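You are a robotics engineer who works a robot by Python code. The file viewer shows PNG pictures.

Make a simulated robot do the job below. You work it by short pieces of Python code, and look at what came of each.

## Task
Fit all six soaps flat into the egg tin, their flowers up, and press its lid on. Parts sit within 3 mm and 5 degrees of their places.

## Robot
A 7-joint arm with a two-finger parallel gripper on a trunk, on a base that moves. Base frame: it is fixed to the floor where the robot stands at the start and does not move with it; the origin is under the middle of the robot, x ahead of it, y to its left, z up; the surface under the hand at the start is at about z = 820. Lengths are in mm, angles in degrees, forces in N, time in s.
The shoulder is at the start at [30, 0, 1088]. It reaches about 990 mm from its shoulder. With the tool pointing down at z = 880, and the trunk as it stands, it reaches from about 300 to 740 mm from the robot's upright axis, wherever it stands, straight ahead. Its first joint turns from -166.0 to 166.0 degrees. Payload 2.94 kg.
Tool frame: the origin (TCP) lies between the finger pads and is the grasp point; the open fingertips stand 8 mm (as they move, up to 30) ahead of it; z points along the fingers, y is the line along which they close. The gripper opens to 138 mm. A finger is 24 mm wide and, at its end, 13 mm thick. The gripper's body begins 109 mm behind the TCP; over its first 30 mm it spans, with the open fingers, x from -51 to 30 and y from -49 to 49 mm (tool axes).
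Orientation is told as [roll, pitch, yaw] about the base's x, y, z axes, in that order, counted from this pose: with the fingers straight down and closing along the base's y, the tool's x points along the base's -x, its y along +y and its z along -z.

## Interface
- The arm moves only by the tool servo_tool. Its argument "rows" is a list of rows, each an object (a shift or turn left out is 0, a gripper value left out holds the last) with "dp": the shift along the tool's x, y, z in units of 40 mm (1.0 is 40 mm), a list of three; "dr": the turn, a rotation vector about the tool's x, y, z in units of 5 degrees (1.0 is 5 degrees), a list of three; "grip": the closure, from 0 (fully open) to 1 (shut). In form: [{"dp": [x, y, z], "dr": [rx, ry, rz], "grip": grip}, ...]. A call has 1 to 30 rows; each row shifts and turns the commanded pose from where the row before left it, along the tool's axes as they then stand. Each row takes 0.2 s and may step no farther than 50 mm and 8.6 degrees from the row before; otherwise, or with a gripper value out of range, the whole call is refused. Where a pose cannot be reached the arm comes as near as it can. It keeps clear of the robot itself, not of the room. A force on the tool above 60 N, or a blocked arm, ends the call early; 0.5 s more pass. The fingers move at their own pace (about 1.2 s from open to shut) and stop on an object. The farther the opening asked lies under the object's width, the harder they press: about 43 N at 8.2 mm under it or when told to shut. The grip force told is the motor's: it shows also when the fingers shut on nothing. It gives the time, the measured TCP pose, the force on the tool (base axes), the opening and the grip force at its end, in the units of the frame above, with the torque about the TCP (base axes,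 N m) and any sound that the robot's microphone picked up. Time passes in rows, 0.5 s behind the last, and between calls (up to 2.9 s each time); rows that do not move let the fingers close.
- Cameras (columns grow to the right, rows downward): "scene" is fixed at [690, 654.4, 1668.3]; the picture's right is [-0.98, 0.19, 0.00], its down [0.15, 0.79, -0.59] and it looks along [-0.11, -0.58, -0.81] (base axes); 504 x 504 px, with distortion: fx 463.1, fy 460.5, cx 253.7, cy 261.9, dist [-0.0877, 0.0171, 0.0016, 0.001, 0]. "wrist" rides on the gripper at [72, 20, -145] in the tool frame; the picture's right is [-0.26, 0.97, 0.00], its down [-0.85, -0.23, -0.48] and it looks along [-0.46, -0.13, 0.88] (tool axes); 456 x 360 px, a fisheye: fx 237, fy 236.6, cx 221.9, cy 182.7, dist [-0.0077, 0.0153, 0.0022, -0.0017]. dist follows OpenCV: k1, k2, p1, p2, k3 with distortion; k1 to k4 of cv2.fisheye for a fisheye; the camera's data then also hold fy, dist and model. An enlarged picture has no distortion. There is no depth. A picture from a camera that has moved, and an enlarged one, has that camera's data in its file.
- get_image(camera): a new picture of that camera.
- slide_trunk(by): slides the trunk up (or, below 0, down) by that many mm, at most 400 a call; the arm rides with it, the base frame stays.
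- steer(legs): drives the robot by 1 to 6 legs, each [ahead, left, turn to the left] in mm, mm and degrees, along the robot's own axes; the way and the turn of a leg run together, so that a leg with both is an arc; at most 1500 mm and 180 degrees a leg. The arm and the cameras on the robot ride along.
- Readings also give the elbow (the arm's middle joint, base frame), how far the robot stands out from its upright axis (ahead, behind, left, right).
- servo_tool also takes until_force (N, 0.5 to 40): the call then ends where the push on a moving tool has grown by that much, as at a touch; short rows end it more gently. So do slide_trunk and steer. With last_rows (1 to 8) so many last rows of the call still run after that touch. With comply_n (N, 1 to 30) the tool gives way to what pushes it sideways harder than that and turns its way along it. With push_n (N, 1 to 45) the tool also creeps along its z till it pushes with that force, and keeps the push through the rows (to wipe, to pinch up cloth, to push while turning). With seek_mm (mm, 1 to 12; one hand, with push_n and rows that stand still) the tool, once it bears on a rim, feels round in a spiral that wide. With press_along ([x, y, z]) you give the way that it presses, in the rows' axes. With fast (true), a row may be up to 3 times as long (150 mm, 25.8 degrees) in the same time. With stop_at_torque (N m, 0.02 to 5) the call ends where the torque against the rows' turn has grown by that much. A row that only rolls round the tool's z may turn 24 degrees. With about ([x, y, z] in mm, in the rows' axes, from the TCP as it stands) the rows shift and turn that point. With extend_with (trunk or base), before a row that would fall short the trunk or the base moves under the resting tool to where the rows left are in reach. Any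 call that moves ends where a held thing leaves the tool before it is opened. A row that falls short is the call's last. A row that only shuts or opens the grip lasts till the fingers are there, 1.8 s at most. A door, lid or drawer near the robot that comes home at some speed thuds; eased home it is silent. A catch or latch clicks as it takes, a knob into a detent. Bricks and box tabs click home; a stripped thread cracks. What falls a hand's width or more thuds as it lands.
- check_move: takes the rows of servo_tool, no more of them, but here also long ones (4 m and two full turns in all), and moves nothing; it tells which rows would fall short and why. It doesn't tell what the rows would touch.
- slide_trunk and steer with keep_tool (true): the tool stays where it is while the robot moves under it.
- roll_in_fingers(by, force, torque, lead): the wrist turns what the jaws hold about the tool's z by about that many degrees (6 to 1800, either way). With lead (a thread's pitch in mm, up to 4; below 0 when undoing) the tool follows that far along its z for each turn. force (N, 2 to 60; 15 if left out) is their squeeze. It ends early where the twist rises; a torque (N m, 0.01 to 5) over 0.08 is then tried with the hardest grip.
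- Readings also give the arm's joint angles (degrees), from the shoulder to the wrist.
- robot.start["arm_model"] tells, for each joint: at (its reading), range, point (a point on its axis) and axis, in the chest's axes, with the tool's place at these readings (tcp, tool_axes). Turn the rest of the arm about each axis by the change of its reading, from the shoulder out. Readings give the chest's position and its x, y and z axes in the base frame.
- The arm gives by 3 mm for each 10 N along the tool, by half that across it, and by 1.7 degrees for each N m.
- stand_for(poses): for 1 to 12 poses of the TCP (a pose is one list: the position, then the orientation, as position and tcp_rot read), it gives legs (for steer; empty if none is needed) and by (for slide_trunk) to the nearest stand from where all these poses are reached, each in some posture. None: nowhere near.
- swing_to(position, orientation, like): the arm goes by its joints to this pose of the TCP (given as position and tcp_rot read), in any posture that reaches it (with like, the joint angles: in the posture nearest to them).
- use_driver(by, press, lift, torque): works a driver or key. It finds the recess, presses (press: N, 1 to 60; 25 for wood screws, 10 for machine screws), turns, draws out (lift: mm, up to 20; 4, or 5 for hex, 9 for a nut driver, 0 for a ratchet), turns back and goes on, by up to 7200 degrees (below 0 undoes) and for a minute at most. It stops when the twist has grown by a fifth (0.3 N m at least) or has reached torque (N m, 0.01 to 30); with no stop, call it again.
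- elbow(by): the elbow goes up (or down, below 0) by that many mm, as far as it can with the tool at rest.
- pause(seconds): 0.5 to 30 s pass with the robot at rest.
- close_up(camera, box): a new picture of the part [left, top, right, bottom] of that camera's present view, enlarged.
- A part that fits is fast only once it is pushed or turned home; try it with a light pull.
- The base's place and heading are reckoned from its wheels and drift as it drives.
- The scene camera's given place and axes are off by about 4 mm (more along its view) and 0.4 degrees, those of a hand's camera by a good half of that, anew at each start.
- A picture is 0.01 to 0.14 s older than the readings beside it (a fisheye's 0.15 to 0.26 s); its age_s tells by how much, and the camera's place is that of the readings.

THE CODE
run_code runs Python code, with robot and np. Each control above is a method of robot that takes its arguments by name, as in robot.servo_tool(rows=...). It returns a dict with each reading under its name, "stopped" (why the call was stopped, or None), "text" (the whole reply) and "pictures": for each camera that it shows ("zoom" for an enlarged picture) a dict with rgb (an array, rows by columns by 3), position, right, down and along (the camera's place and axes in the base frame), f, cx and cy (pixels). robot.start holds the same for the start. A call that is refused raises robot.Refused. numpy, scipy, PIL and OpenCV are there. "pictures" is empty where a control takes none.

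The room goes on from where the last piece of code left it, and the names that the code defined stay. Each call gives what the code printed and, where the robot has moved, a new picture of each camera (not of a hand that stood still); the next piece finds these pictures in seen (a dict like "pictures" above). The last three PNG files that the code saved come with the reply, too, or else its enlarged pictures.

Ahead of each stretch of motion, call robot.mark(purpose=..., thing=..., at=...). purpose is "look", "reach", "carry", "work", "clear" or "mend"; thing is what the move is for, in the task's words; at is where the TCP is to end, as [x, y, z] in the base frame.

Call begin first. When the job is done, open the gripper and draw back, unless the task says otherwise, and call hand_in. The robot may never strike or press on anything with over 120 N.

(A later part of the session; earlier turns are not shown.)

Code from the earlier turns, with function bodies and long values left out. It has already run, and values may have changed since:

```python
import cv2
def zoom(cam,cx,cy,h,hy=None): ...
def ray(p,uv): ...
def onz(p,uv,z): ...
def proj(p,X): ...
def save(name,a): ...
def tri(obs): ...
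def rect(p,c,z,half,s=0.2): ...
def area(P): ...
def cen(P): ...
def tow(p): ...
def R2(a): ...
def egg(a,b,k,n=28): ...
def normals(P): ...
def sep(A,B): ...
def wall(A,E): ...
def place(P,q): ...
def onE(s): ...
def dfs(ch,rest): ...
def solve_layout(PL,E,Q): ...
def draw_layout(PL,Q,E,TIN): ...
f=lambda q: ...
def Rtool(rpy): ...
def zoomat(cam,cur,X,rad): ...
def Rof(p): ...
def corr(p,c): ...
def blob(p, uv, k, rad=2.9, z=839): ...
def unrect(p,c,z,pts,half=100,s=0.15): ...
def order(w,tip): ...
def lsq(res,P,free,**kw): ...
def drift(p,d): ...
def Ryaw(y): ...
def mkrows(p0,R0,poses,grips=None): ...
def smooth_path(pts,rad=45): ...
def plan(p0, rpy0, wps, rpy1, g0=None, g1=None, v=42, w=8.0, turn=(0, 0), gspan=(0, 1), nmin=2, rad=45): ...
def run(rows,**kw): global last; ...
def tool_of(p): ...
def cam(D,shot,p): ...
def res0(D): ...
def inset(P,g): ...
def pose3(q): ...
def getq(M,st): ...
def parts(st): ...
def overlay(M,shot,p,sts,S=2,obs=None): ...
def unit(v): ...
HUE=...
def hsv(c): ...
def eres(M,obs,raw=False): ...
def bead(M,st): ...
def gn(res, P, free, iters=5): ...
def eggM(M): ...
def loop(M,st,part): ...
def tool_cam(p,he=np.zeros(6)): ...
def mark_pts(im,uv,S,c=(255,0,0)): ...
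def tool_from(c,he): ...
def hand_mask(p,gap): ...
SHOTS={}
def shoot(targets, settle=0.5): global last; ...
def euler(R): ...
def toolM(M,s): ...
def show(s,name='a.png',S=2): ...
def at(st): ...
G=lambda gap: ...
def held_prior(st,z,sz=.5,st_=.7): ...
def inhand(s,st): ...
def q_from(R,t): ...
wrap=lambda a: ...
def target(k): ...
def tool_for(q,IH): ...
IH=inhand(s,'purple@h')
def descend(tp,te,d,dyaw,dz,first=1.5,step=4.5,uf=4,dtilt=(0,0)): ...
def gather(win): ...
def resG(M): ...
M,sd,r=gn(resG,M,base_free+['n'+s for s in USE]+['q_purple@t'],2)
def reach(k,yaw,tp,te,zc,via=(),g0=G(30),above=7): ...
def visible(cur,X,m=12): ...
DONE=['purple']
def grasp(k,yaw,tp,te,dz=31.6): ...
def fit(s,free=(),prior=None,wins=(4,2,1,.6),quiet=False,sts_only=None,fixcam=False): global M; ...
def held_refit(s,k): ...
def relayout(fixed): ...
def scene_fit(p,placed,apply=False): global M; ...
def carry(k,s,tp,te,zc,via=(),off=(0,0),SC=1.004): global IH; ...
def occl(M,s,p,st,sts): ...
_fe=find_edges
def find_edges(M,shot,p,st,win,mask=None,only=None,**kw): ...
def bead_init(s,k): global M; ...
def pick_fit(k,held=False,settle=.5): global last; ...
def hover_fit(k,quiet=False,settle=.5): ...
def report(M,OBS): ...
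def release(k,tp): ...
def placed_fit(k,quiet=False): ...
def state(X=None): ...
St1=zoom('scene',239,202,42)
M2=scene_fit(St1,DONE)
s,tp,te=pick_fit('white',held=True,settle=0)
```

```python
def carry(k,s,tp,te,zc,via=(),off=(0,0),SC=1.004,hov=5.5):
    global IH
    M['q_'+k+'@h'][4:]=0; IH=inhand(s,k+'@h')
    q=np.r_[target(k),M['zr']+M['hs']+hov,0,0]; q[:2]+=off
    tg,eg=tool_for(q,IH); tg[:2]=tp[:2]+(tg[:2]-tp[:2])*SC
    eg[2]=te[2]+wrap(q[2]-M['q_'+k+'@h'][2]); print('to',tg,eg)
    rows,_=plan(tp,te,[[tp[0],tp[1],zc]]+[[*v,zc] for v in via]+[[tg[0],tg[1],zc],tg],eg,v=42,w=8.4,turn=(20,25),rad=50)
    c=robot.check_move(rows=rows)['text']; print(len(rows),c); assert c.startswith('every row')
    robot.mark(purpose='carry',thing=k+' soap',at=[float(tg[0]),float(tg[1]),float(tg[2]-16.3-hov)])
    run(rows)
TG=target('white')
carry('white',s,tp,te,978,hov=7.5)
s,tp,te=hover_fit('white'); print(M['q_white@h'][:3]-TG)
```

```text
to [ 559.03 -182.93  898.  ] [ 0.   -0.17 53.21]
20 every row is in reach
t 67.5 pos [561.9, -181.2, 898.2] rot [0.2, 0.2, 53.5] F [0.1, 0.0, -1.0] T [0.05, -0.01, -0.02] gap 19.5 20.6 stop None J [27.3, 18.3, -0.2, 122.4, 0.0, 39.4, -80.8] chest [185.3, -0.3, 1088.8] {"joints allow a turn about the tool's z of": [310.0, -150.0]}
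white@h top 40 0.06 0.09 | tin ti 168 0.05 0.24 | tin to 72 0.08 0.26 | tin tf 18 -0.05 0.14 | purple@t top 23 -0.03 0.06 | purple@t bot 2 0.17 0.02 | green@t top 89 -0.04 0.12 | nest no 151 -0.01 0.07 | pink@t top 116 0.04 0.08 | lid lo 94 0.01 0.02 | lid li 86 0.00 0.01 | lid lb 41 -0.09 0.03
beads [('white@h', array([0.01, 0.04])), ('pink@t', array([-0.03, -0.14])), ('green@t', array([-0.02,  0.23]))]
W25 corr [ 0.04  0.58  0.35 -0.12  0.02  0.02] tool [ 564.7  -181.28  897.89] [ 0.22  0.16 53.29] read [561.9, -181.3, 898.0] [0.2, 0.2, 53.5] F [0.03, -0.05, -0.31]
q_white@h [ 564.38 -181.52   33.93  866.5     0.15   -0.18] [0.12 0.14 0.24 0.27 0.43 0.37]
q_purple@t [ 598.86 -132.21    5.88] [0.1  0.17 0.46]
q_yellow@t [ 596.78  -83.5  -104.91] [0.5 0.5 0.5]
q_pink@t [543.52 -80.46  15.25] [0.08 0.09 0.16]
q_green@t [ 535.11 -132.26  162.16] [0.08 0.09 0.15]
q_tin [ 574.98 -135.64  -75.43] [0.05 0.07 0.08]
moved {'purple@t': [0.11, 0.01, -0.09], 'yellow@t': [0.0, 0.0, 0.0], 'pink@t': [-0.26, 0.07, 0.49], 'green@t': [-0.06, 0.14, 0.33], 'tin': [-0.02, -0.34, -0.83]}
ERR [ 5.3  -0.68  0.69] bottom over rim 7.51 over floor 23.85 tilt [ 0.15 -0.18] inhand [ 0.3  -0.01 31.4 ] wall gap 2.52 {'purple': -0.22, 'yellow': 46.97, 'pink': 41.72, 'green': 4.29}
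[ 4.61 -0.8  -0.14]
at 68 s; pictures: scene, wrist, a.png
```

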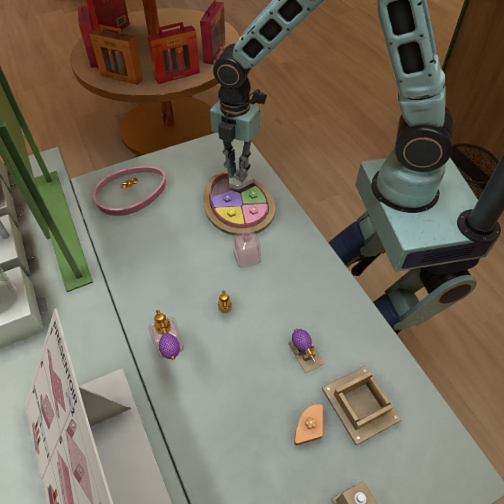

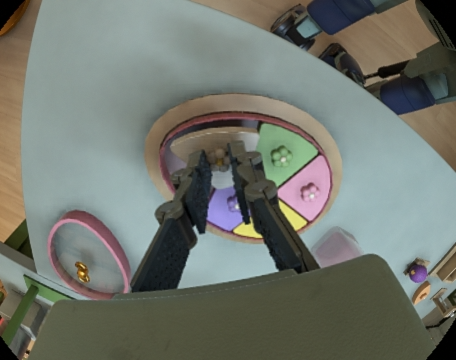

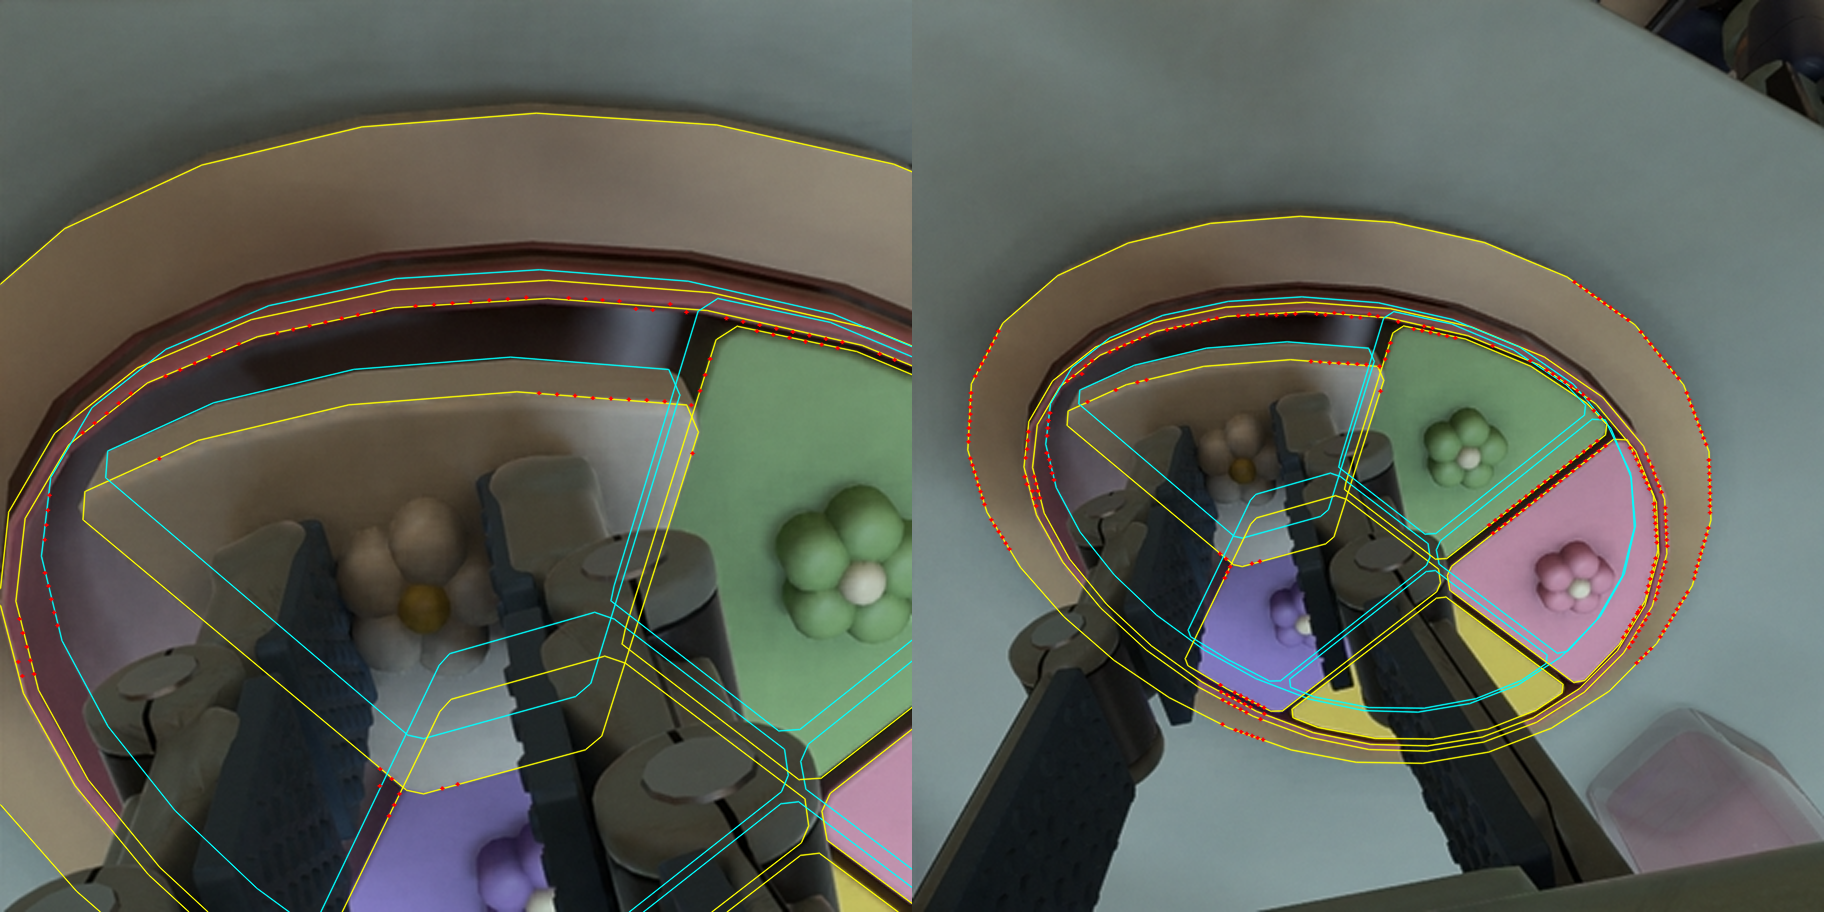

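```python
import inspect
_hsv=hsv
def _fe2(M,shot,p,st,win,mask=None,only=None,**kw):
    global hsv
    if st.startswith('white@'): hsv=lambda c:np.array([[0,0.1,1.]]) if _hsv(c)[0][1]<.45 and _hsv(c)[0][2]>.17 else _hsv(c)
    try: return _fe1(M,shot,p,st,win,mask,only,**kw)
    finally: hsv=_hsv
_fe1=_fe; _fe=_fe2
TINQ=np.array([575.0,-135.35,-74.65]); M['q_tin']=TINQ.copy()
e=M['q_white@h'][:3]-TG
descend(tp,te,-e[:2]+[0.3,-0.3],-e[2],5.3,first=3.5,uf=3)
s,tp,te=hover_fit('white'); print(M['q_white@h'][:3]-TG)
```

```text
t 68.9 pos [557.3, -180.4, 892.2] rot [0.2, 0.2, 53.5] F [0.3, 0.5, -0.1] T [0.0, 0.02, 0.02] gap 19.5 20.3 stop None J [27.4, 18.5, -0.2, 123.3, 0.0, 38.4, -81.0] chest [185.3, -0.3, 1088.7] {"joints allow a turn about the tool's z of": [310.0, -150.0]}
white@h top 86 0.06 0.12 | white@h bot 62 -0.04 0.11 | tin ti 175 0.02 0.25 | tin to 79 0.06 0.22 | tin tf 17 -0.17 0.27 | purple@t top 18 0.03 0.06 | green@t top 85 -0.04 0.08 | nest no 147 -0.00 0.07 | pink@t top 103 0.01 0.08 | purple@t bot 1 -0.27 0.00 | lid lo 94 0.00 0.03 | lid li 86 0.01 0.02 | lid lb 41 -0.10 0.04
beads [('white@h', array([-0.02,  0.  ])), ('purple@t', array([-0.07,  0.12])), ('yellow@t', array([ 0.06, -0.12])), ('pink@t', array([-0.02, -0.08])), ('green@t', array([-0.07,  0.23]))]
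W26 corr [-0.91  1.5   0.34 -0.01  0.07  0.  ] tool [ 560.35 -180.38  893.09] [ 0.24  0.18 53.26] read [557.2, -180.4, 891.9] [0.2, 0.2, 53.5] F [0.2, -0.12, -0.39]
q_white@h [ 560.07 -180.56   33.95  861.65    0.21   -0.4 ] [0.09 0.11 0.16 0.23 0.33 0.33]
q_purple@t [ 598.83 -132.03    5.76] [0.1  0.15 0.45]
q_yellow@t [ 597.69  -83.55 -104.91] [0.19 0.2  0.5 ]
q_pink@t [543.57 -80.4   15.22] [0.08 0.09 0.17]
q_green@t [ 535.14 -132.13  162.25] [0.08 0.09 0.16]
q_tin [ 574.94 -135.51  -75.51] [0.05 0.07 0.08]
moved {'purple@t': [-0.03, 0.19, -0.12], 'yellow@t': [0.92, -0.05, 0.0], 'pink@t': [0.05, 0.06, -0.04], 'green@t': [0.03, 0.13, 0.09], 'tin': [-0.06, -0.16, -0.86]}
ERR [1.08 0.12 0.8 ] bottom over rim 2.66 over floor 19.00 tilt [ 0.21 -0.4 ] inhand [ 0.21 -0.02 31.44] wall gap 2.24 {'purple': 1.58, 'yellow': 46.62, 'pink': 41.32, 'green': 1.67}
[ 0.3   0.16 -0.11]
at 69 s; pictures: scene, wrist, a.png
```

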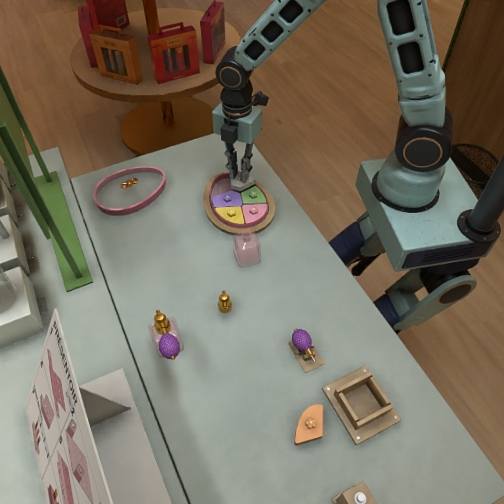

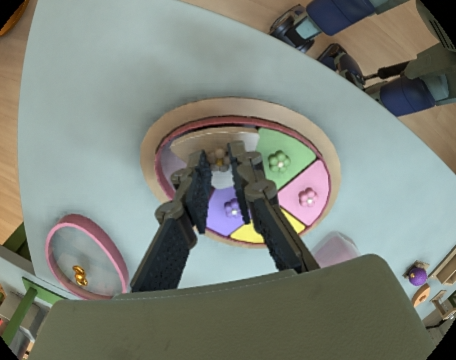

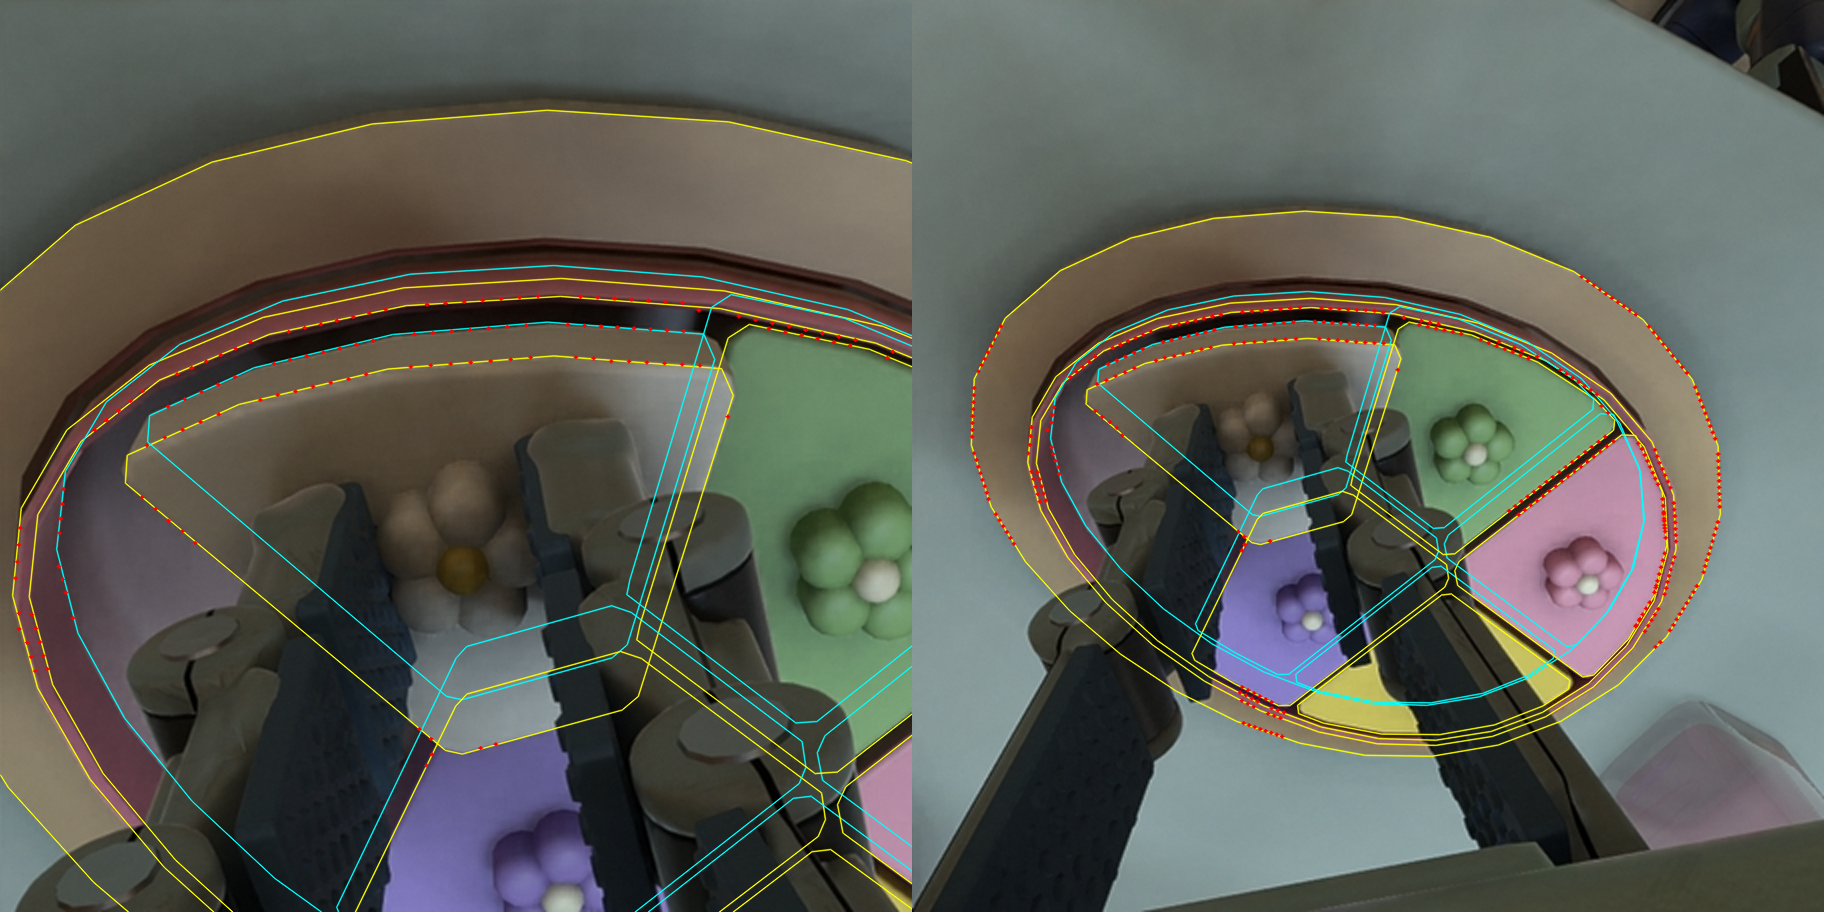

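```python
M['q_tin']=TINQ.copy(); M['q_yellow@t']=np.array([596.85,-83.5,-104.95])
descend(tp,te,[-0.5,0],0,16.8,first=4,uf=3)
s,tp,te=hover_fit('white'); print(M['q_white@h'][:3]-TG)
```

```text
t 70.7 pos [557.9, -178.5, 874.8] rot [0.2, 0.1, 53.4] F [-0.2, -0.1, -1.7] T [-0.01, -0.04, 0.0] gap 19.5 20.7 stop None J [27.4, 20.6, -0.1, 124.1, 0.0, 35.5, -80.9] chest [185.3, -0.3, 1088.7] {"joints allow a turn about the tool's z of": [310.0, -150.0]}
white@h top 86 0.01 0.08 | tin ti 186 -0.01 0.35 | tin to 79 -0.07 0.26 | tin tf 21 -0.12 0.30 | purple@t top 20 0.03 0.03 | green@t top 87 -0.01 0.13 | nest no 145 -0.02 0.06 | purple@t bot 1 0.40 0.00 | pink@t top 97 0.02 0.08 | lid lo 93 0.01 0.02 | lid li 86 0.01 0.01 | lid lb 41 -0.09 0.05
beads [('white@h', array([0.  , 0.16])), ('purple@t', array([-0.1 ,  0.12])), ('yellow@t', array([ 0.01, -0.11])), ('pink@t', array([-0.02, -0.09])), ('green@t', array([-0.06,  0.26]))]
W27 corr [-1.68  1.58  0.51 -0.1   0.12  0.07] tool [ 560.11 -179.55  875.71] [ 0.23  0.16 53.26] read [557.9, -178.5, 874.7] [0.2, 0.2, 53.5] F [0.06, 0.27, -0.4]
q_white@h [ 559.89 -179.73   33.94  844.3    -0.09   -0.06] [0.11 0.11 0.2  0.26 0.36 0.37]
q_purple@t [ 598.85 -132.06    5.7 ] [0.11 0.15 0.43]
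q_yellow@t [ 597.41  -83.22 -104.95] [0.19 0.2  0.5 ]
q_pink@t [543.57 -80.38  15.24] [0.08 0.09 0.18]
q_green@t [ 535.14 -132.08  162.31] [0.08 0.1  0.16]
q_tin [ 575.08 -135.06  -74.71] [0.05 0.07 0.07]
moved {'purple@t': [0.02, -0.03, -0.06], 'yellow@t': [0.56, 0.28, 0.0], 'pink@t': [-0.01, 0.02, 0.02], 'green@t': [0.0, 0.05, 0.06], 'tin': [0.08, 0.29, -0.06]}
ERR [ 0.13  0.72 -0.02] bottom over rim -14.69 over floor 1.65 tilt [-0.09 -0.06] inhand [ 0.2  -0.05 31.41] wall gap 2.14 {'purple': 0.99, 'yellow': 46.12, 'pink': 40.55, 'green': 0.86}
[ 0.12  0.99 -0.13]
at 71 s; pictures: scene, wrist, a.png
```

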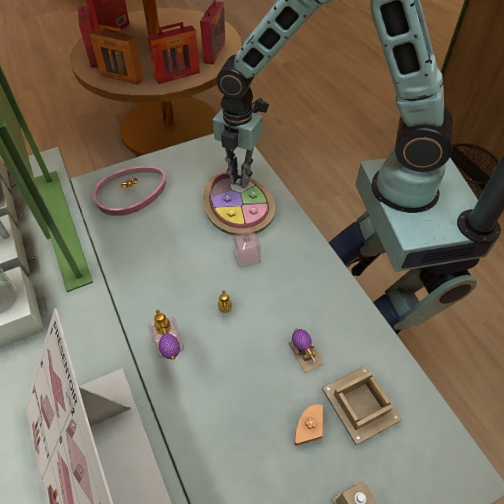

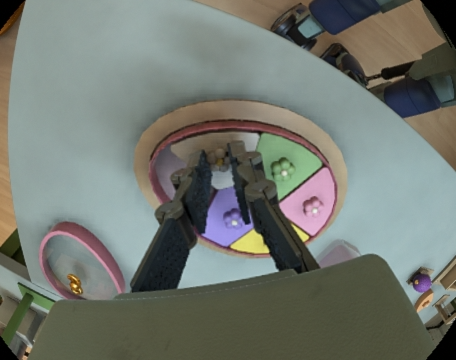

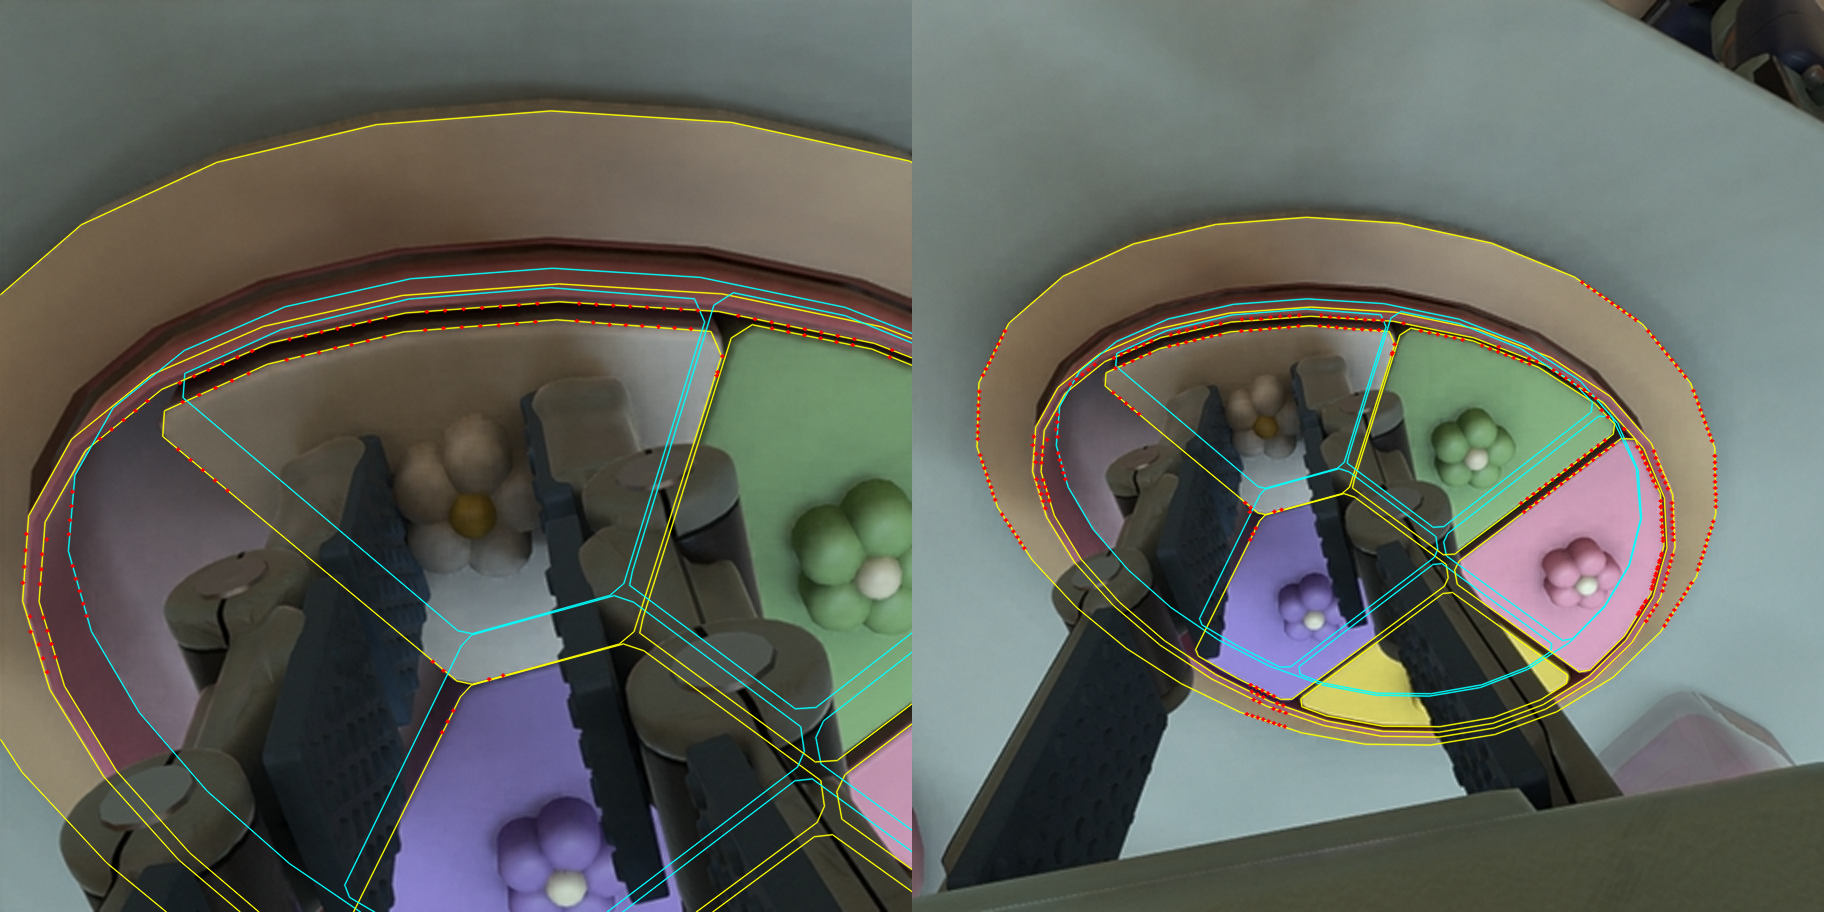

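```python
descend(tp,te,[-1.4,0],0,3.0,first=.8,step=.75,uf=2.5)
release('white',tp)
s,tp,te=placed_fit('white')
relayout(DONE)
```

```text
t 72.2 pos [556.4, -179.7, 872.9] rot [0.1, 0.0, 53.6] F [0.3, 1.1, 1.2] T [0.01, -0.03, 0.0] gap 19.5 20.4 stop None J [27.7, 20.8, -0.1, 124.3, 0.2, 35.1, -81.3] chest [185.2, -0.2, 1088.8] {"joints allow a turn about the tool's z of": [310.0, -150.0]}
t 73.4 pos [556.5, -179.9, 873.1] rot [0.1, 0.0, 53.6] F [-1.0, 0.1, 3.9] T [-0.02, 0.04, 0.03] gap 29.0 0.2 stop None J [27.7, 20.7, -0.1, 124.5, 0.1, 34.8, -81.3] chest [185.1, -0.2, 1088.8] {'mean force': [-0.23, -0.09, 2.82], "joints allow a turn about the tool's z of": [310.0, -150.0]}
white@t top 87 0.01 0.14 | tin ti 127 0.01 0.32 | tin tf 12 -0.22 0.18 | purple@t top 93 -0.02 0.06 | purple@t bot 30 0.14 0.08 | green@t top 31 -0.01 0.24 | tin to 89 0.08 0.27 | nest no 144 -0.04 0.06 | yellow@t top 25 0.02 0.07 | pink@t top 71 -0.03 0.20 | lid lo 92 0.01 0.02 | lid li 86 0.01 0.02 | lid lb 40 -0.11 0.05
beads [('purple@t', array([-0.11,  0.2 ])), ('pink@t', array([ 0.  , -0.14]))]
W28 corr [-0.65  2.74  0.13 -0.15  0.02  0.1 ] tool [ 558.82 -180.49  873.9 ] [-0.01 -0.   53.32] read [556.5, -179.9, 873.1] [0.1, 0.0, 53.6] F [-0.23, -0.09, 2.82]
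q_purple@t [ 598.99 -132.14    6.08] [0.09 0.08 0.18]
q_yellow@t [ 597.17  -83.6  -105.16] [0.32 0.38 0.78]
q_pink@t [543.59 -80.36  15.41] [0.1  0.12 0.21]
q_green@t [ 534.28 -132.21  162.44] [0.29 0.77 0.69]
q_white@t [ 559.09 -180.65   34.03] [0.16 0.15 0.23]
q_tin [ 575.06 -135.01  -74.74] [0.06 0.08 0.1 ]
moved {'purple@t': [0.14, -0.08, 0.37], 'yellow@t': [-0.24, -0.38, -0.21], 'pink@t': [0.03, 0.01, 0.17], 'green@t': [-0.86, -0.13, 0.12], 'white@t': [-0.79, -0.92, 0.1], 'tin': [-0.02, 0.05, -0.03]} inhand [-0.04 -0.31 31.25]
purple [ 598.99 -132.14    6.08] off nominal [0.15 0.73 0.97] wall 0.92
yellow [ 597.17  -83.6  -105.16] off nominal [-0.24  0.19  0.51] wall 1.22
pink [543.59 -80.36  15.41] off nominal [-1.23  0.66  0.54] wall 0.11
green [ 534.28 -132.21  162.44] off nominal [-0.89 -0.86  0.11] wall 0.17
white [ 559.09 -180.65   34.03] off nominal [-0.06 -0.35  0.49] wall 0.9
orange [ 605.26 -184.84    9.64] vs nominal [-0.52 -0.12  0.45]
{'orange': 1.53} {'pu-or': 1.41, 'or-wh': 1.68}
at 73 s; pictures: scene, wrist, a.png
```

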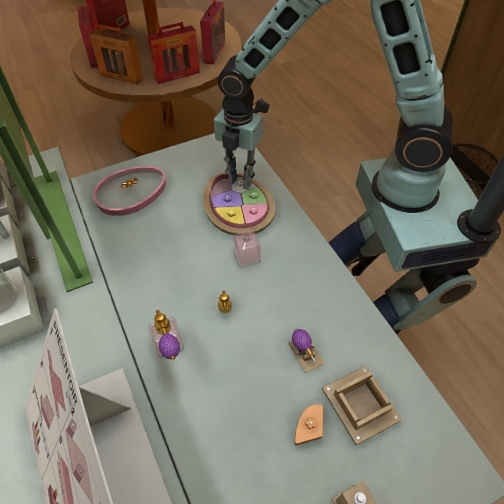

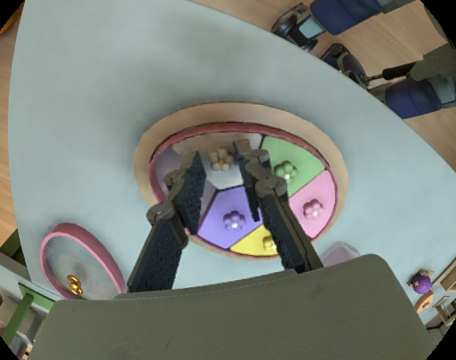

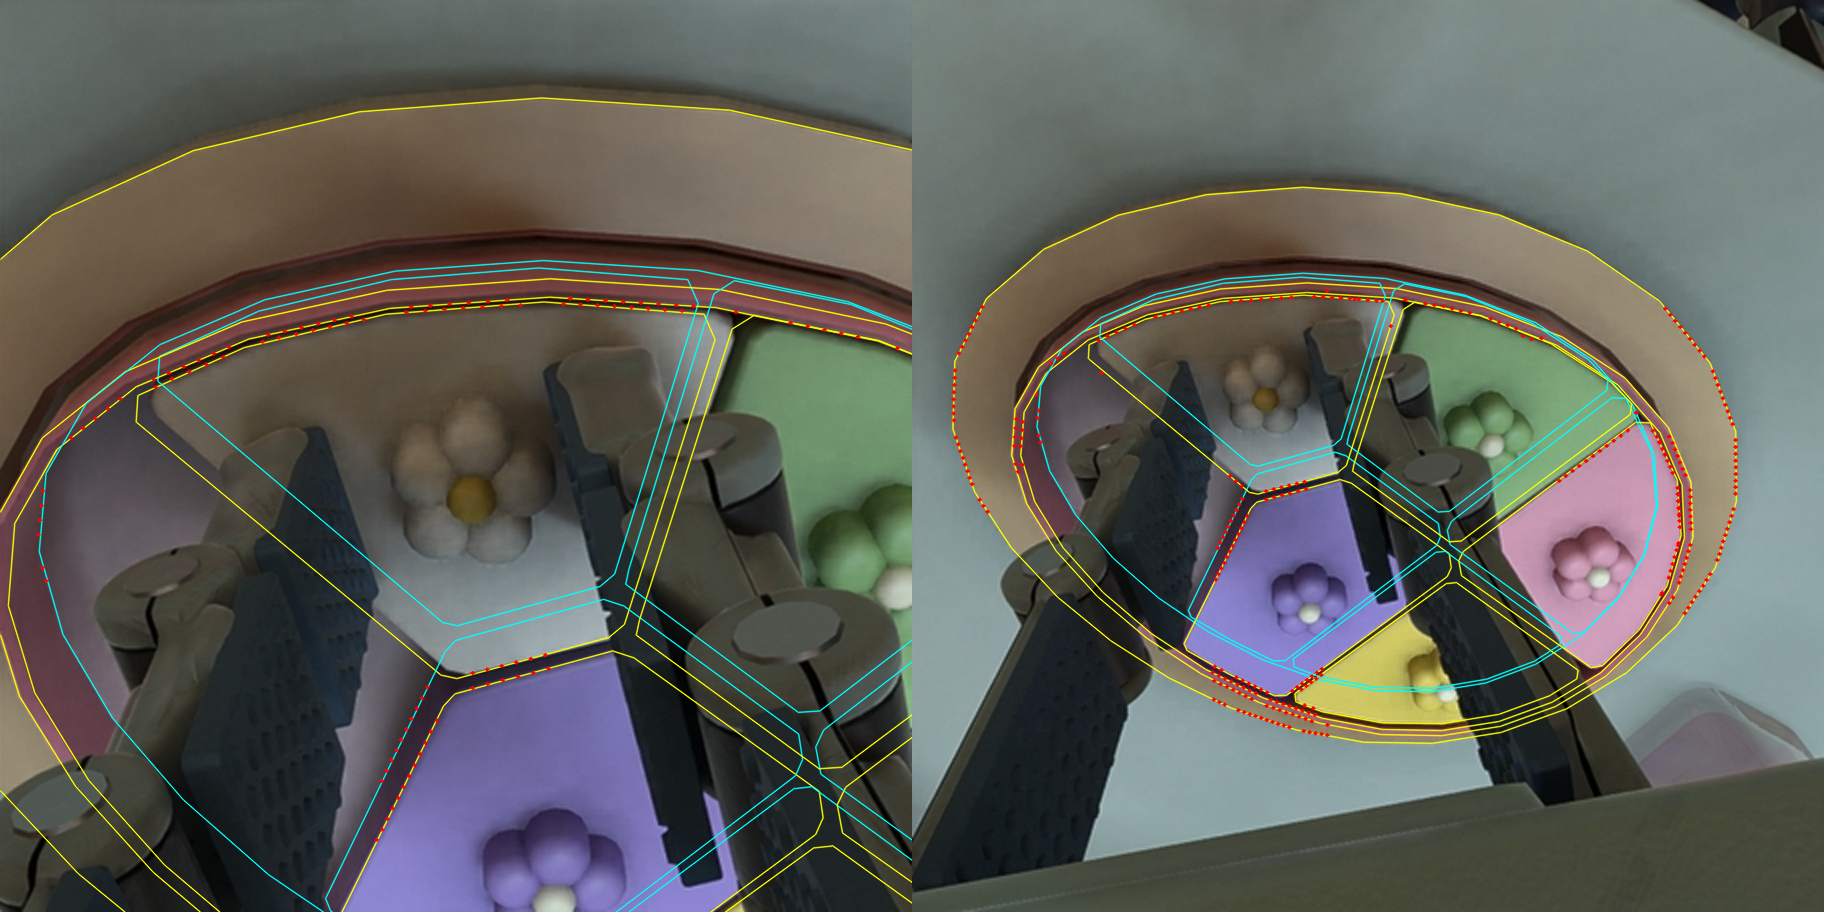

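```python
M['q_white@t']=np.array([557.3,-179.2,34.]); M['q_green@t']=np.array([534.8,-130.,162.4])
q0={n:M['q_'+n].copy() for n in [k+'@t' for k in DONE]+['tin']}
tp,te=fit(s,['q_'+n for n in q0],lambda M:np.concatenate([(M['q_'+n]-q0[n])/1.5 for n in q0]),wins=(1.2,1,.6,.5)); state()
save('a.png',np.hstack([overlay(M,s,SHOTS[s]['V'][i][1],SHOTS[s]['V'][i][2],2,SHOTS[s]['obs']) for i in(0,5)]))
zz=zoomat('wrist',SHOTS[s]['full'],at('tin'),85); save('b.png',cv2.resize(zz['rgb'],None,fx=2.5,fy=2.5,interpolation=cv2.INTER_CUBIC))
```

```text
white@t top 100 -0.11 0.18 | tin ti 106 0.05 0.35 | tin tf 11 -0.32 0.15 | purple@t top 93 -0.01 0.07 | purple@t bot 31 0.13 0.08 | green@t top 73 0.02 0.24 | tin to 88 0.02 0.20 | nest no 144 -0.03 0.06 | yellow@t top 19 0.05 0.07 | pink@t top 72 -0.03 0.20 | lid lo 92 0.00 0.02 | lid li 86 0.01 0.02 | lid lb 40 -0.12 0.05
beads [('white@t', array([0.02, 0.46])), ('purple@t', array([-0.11,  0.21])), ('pink@t', array([ 0.01, -0.14]))]
W28 corr [-0.73  2.67  0.09 -0.17  0.04  0.1 ] tool [ 558.81 -180.56  873.91] [-0.01 -0.02 53.33] read [556.5, -179.9, 873.1] [0.1, 0.0, 53.6] F [-0.23, -0.09, 2.82]
q_purple@t [ 599.   -132.18    6.12] [0.09 0.08 0.18]
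q_yellow@t [ 597.73  -84.62 -105.83] [0.47 0.5  1.15]
q_pink@t [543.56 -80.38  15.44] [0.1  0.12 0.22]
q_green@t [ 533.58 -130.14  161.34] [0.09 0.12 0.2 ]
q_white@t [ 557.6  -179.46   32.74] [0.07 0.11 0.15]
q_tin [ 575.1  -135.01  -75.  ] [0.06 0.08 0.12]
purple [ 599.   -132.18    6.12] off nominal [0.1  0.81 1.28] wall 0.92
yellow [ 597.73  -84.62 -105.83] off nominal [ 0.04 -0.73  0.11] wall 1.31
pink [543.56 -80.38  15.44] off nominal [-1.56  0.51  0.84] wall -0.06
green [ 533.58 -130.14  161.34] off nominal [-1.65  1.03 -0.71] wall -0.21
white [ 557.6  -179.46   32.74] off nominal [-1.39  0.77 -0.54] wall 0.68
at 73 s; pictures: a.png, b.png
```

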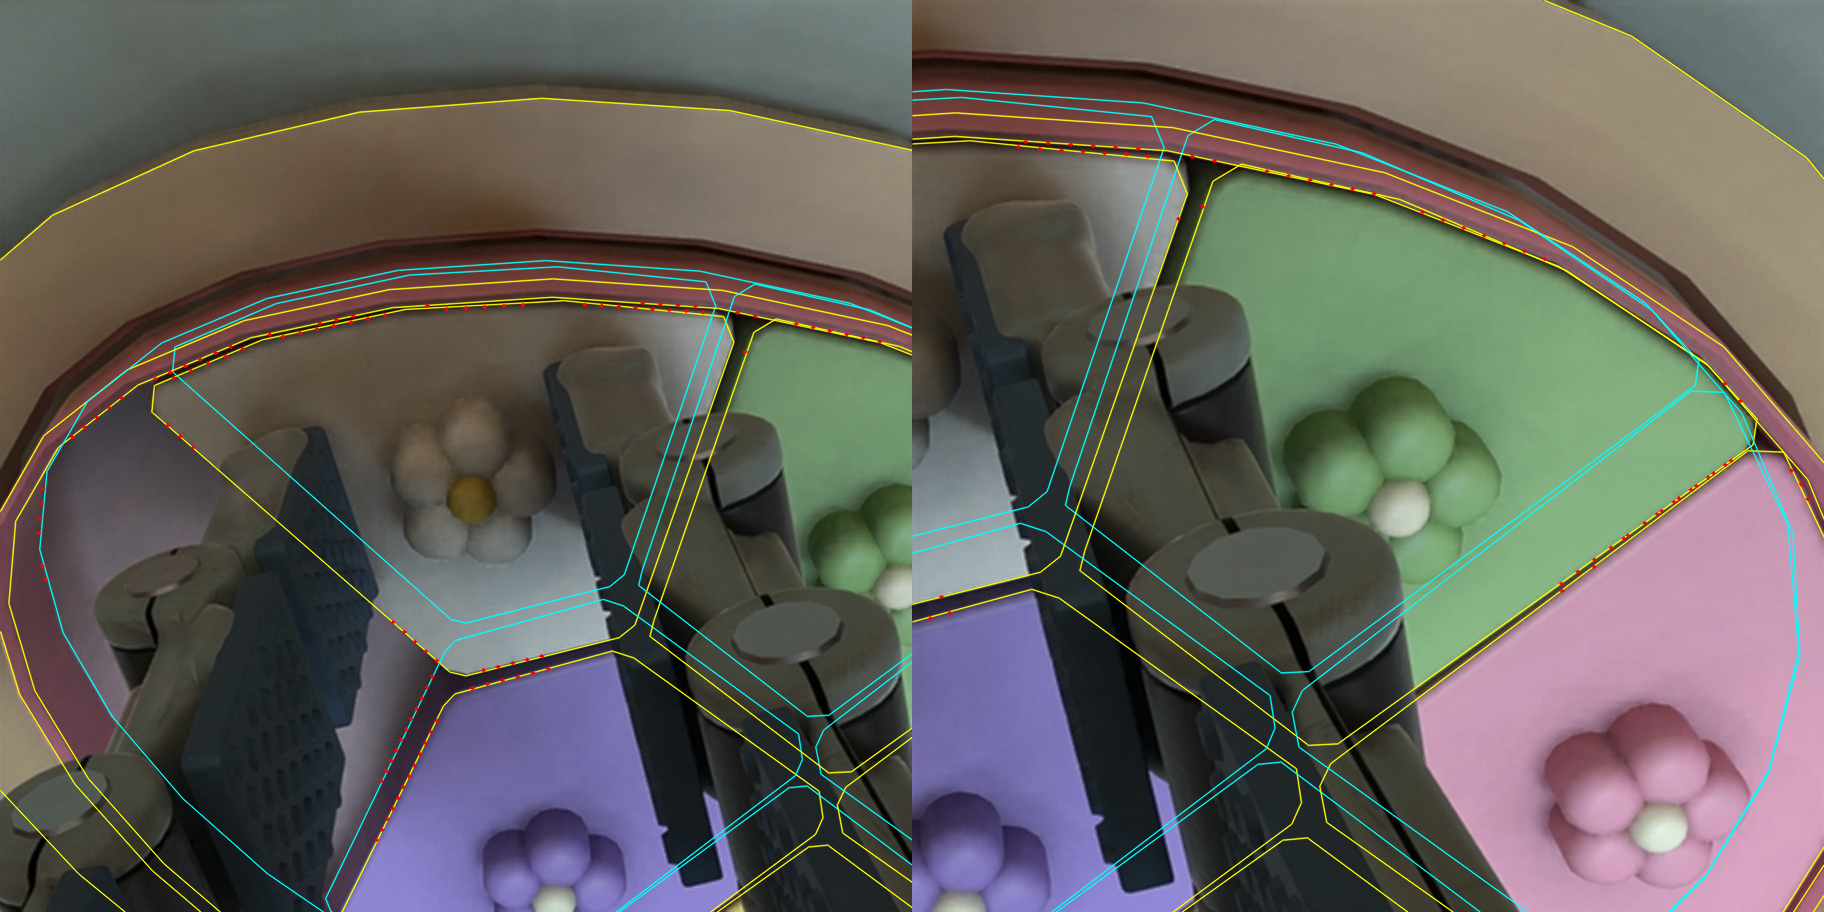

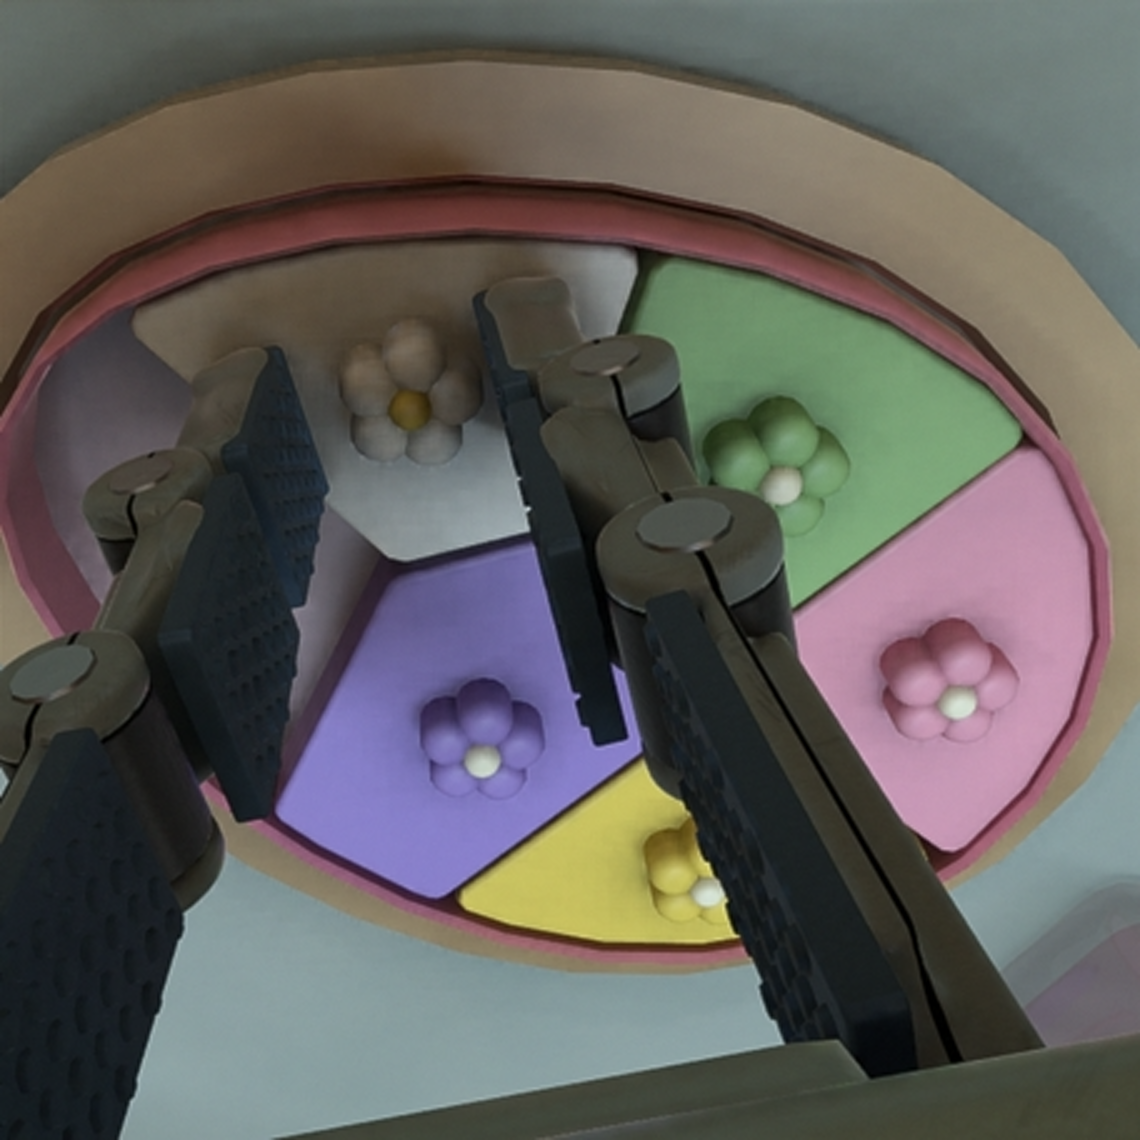

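```python
M['q_yellow@t']=np.array([596.85,-83.5,-104.95]); M['q_tin']=np.array([575.05,-135.2,-74.7])
reach('orange',-30,tp,te,965,g0=G(29),above=9)
s,tp,te=pick_fit('orange')
St1=zoom('scene',239,202,42); M2=scene_fit(St1,DONE); state(M2); save('b.png',overlay(M2,'S',St1,[],2))
```

```text
19 every row is in reach
t 77.7 pos [531.8, 429.2, 876.4] rot [0.2, 0.1, -29.3] F [-0.4, 0.8, 0.5] T [0.01, 0.01, 0.01] gap 35.1 0.1 stop None J [-41.8, 38.7, 16.3, 93.4, -13.3, 49.6, 92.8] chest [185.1, -0.4, 1089.2] {"joints allow a turn about the tool's z of": [130.0, -300.0]}
orange top 36 0.04 0.07 | orange bot 33 -0.04 0.02
beads [('orange', array([-0.15, -0.35]))]
W29 corr [-0.68  3.46  0.99 -0.   -0.01  0.04] tool [534.05 424.91 876.55] [  0.13   0.14 -29.55] read [532.3, 428.9, 876.3] [0.2, 0.1, -29.3] F [0.36, 0.08, -0.13]
aim [538.61 427.99  -0.06] 866.2054000924345 inhand [-2.56  4.82 41.95]
tin ti 125 0.15 0.13 | tin to 84 0.02 0.21 | tin tf 39 0.09 0.16 | nest no 209 -0.04 0.05 | purple@t top 78 0.00 0.11 | yellow@t top 83 -0.04 0.10 | pink@t top 51 -0.04 0.16 | green@t top 64 0.15 0.24 | white@t top 54 0.01 0.06
tin [ 575.03 -135.4   -74.79] [-0.02 -0.2  -0.09]
nest [ 574.88 -135.98  -74.58] [ 0.01 -0.01  0.02]
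purple@t [ 598.63 -132.34    5.73] [-0.37 -0.17 -0.39]
yellow@t [ 596.73  -83.91 -105.09] [-0.12 -0.41 -0.14]
pink@t [544.17 -80.86  14.81] [ 0.61 -0.48 -0.63]
green@t [ 534.02 -130.36  161.57] [ 0.44 -0.22  0.23]
white@t [ 557.45 -179.68   32.87] [-0.16 -0.22  0.13]
purple [ 598.63 -132.34    5.73] off nominal [-0.18  0.95  0.68] wall 1.28
yellow [ 596.73  -83.91 -105.09] off nominal [-0.7   0.3   0.63] wall 1.33
pink [544.17 -80.86  14.81] off nominal [-0.68  0.53 -0.  ] wall 0.49
green [ 534.02 -130.36  161.57] off nominal [-1.12  1.35 -0.7 ] wall 0.28
white [ 557.45 -179.68   32.87] off nominal [-1.64  1.   -0.62] wall 0.63
at 78 s; pictures: scene, wrist, a.png, b.png
```

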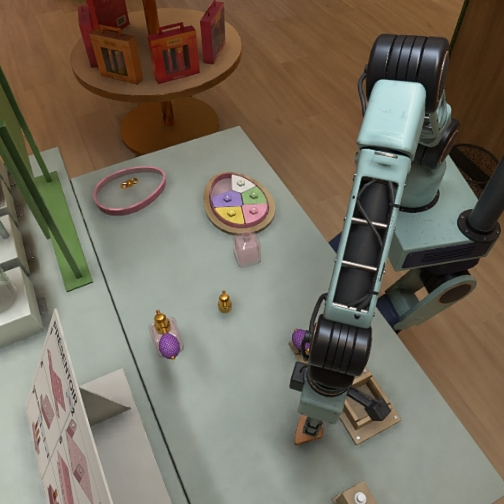

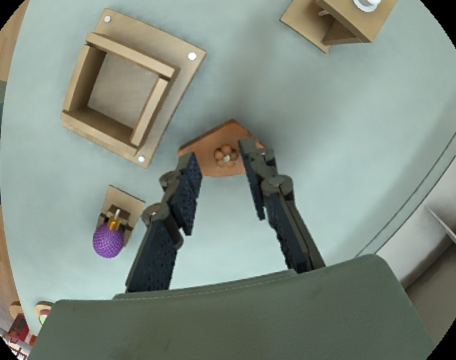

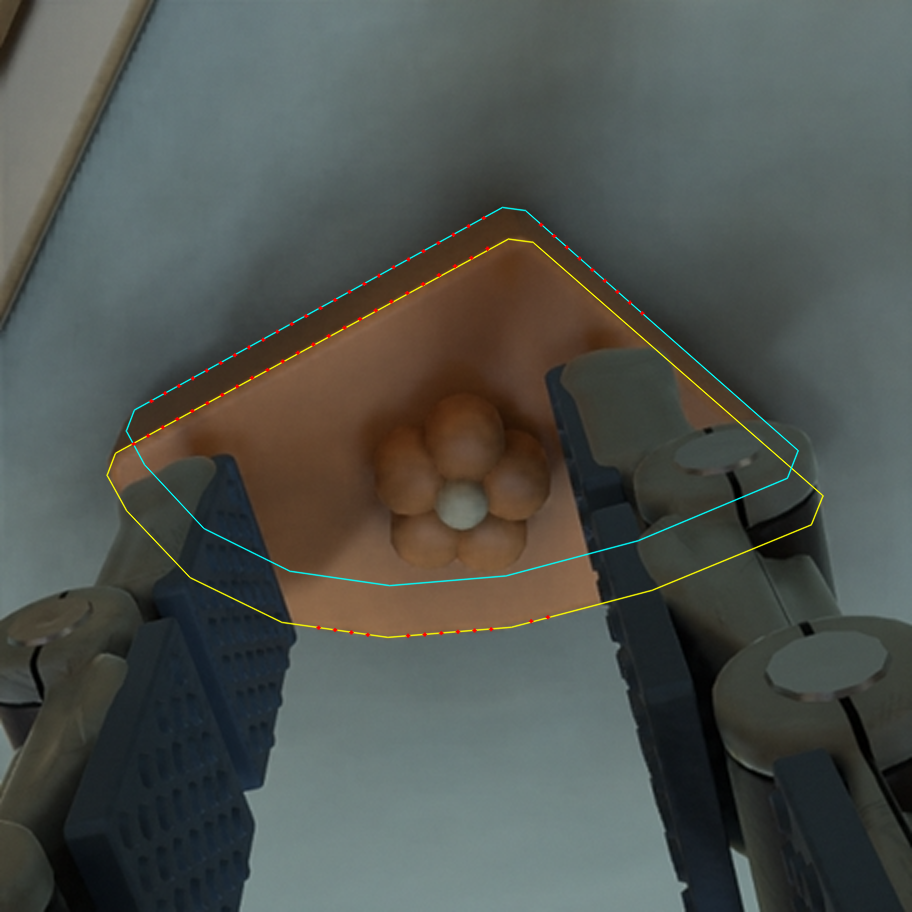

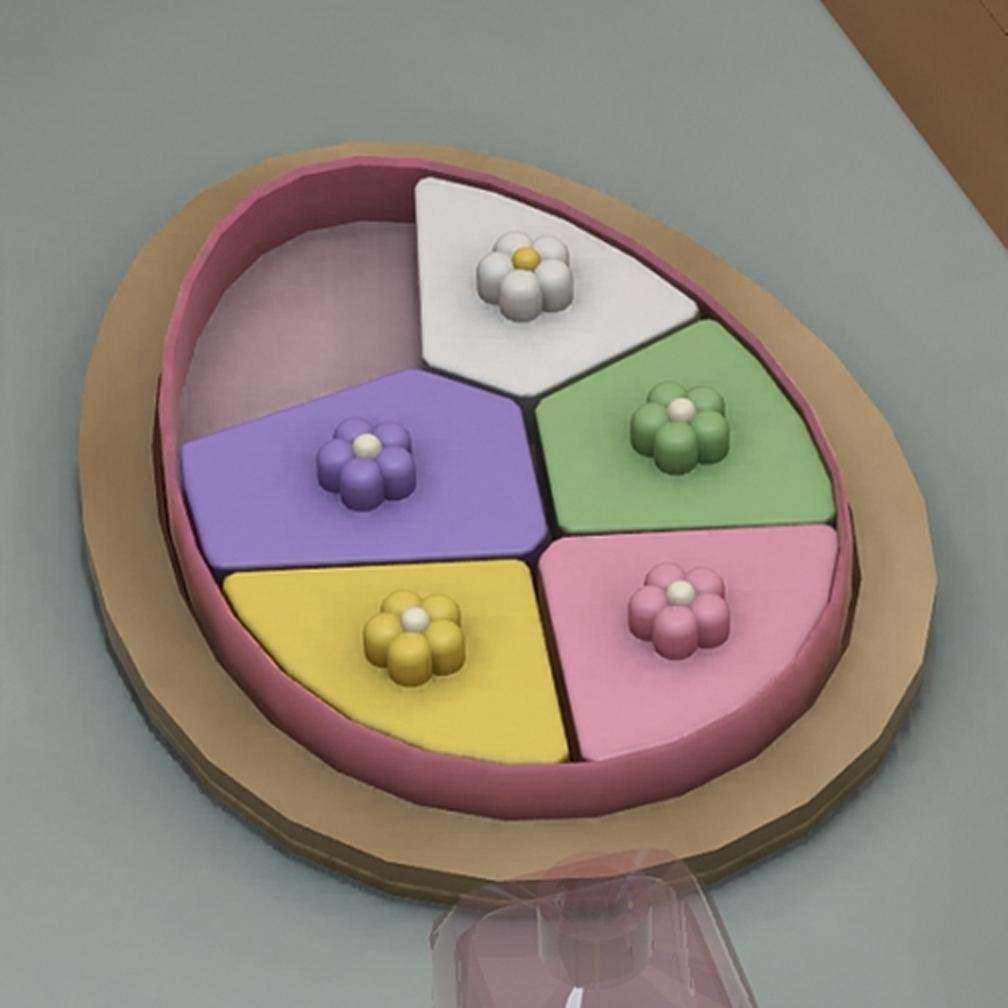

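```python
HUE['orange']=(8,40)
grasp('orange',-30,tp,te,dz=32.7)
s,tp,te=pick_fit('orange',held=True,settle=0)
for st in ['tin']+[n+'@t' for n in DONE]: M['q_'+st]=(M['q_'+st]+M2['q_'+st])/2
relayout(DONE)
```

```text
t 79.9 pos [534.2, 431.6, 867.3] rot [0.2, 0.1, -29.9] F [-0.1, 0.9, -0.7] T [-0.04, 0.02, -0.01] gap 19.5 21.5 stop None J [-42.0, 40.2, 15.8, 92.5, -13.5, 49.0, 93.2] chest [185.3, -0.3, 1089.2] {'mean force': [0.19, 0.07, -0.12], "joints allow a turn about the tool's z of": [130.0, -300.0]}
orange@h top 36 0.00 0.22 | orange@h bot 37 -0.00 0.04
beads [('orange@h', array([-0.19, -0.51]))]
W30 corr [ 0.15  3.56  2.94 -0.03  0.01  0.  ] tool [537.82 428.38 866.91] [  0.18   0.11 -30.14] read [534.2, 431.6, 867.3] [0.2, 0.1, -29.9] F [0.19, 0.07, -0.12]
q_orange@h [538.24 428.33  -0.27 834.61  -0.02   0.02] [0.95 0.95 0.3  0.2  0.27 0.26]
aim [538.61 427.99  -0.06] 866.2054000924345 inhand [-0.45  0.07 32.3 ]
orange [ 604.98 -185.09    9.31] vs nominal [-0.64 -0.35  0.13]
{'orange': 1.6} {'pu-or': 1.49, 'wh-or': 2.98}
at 80 s; pictures: scene, wrist, a.png
```

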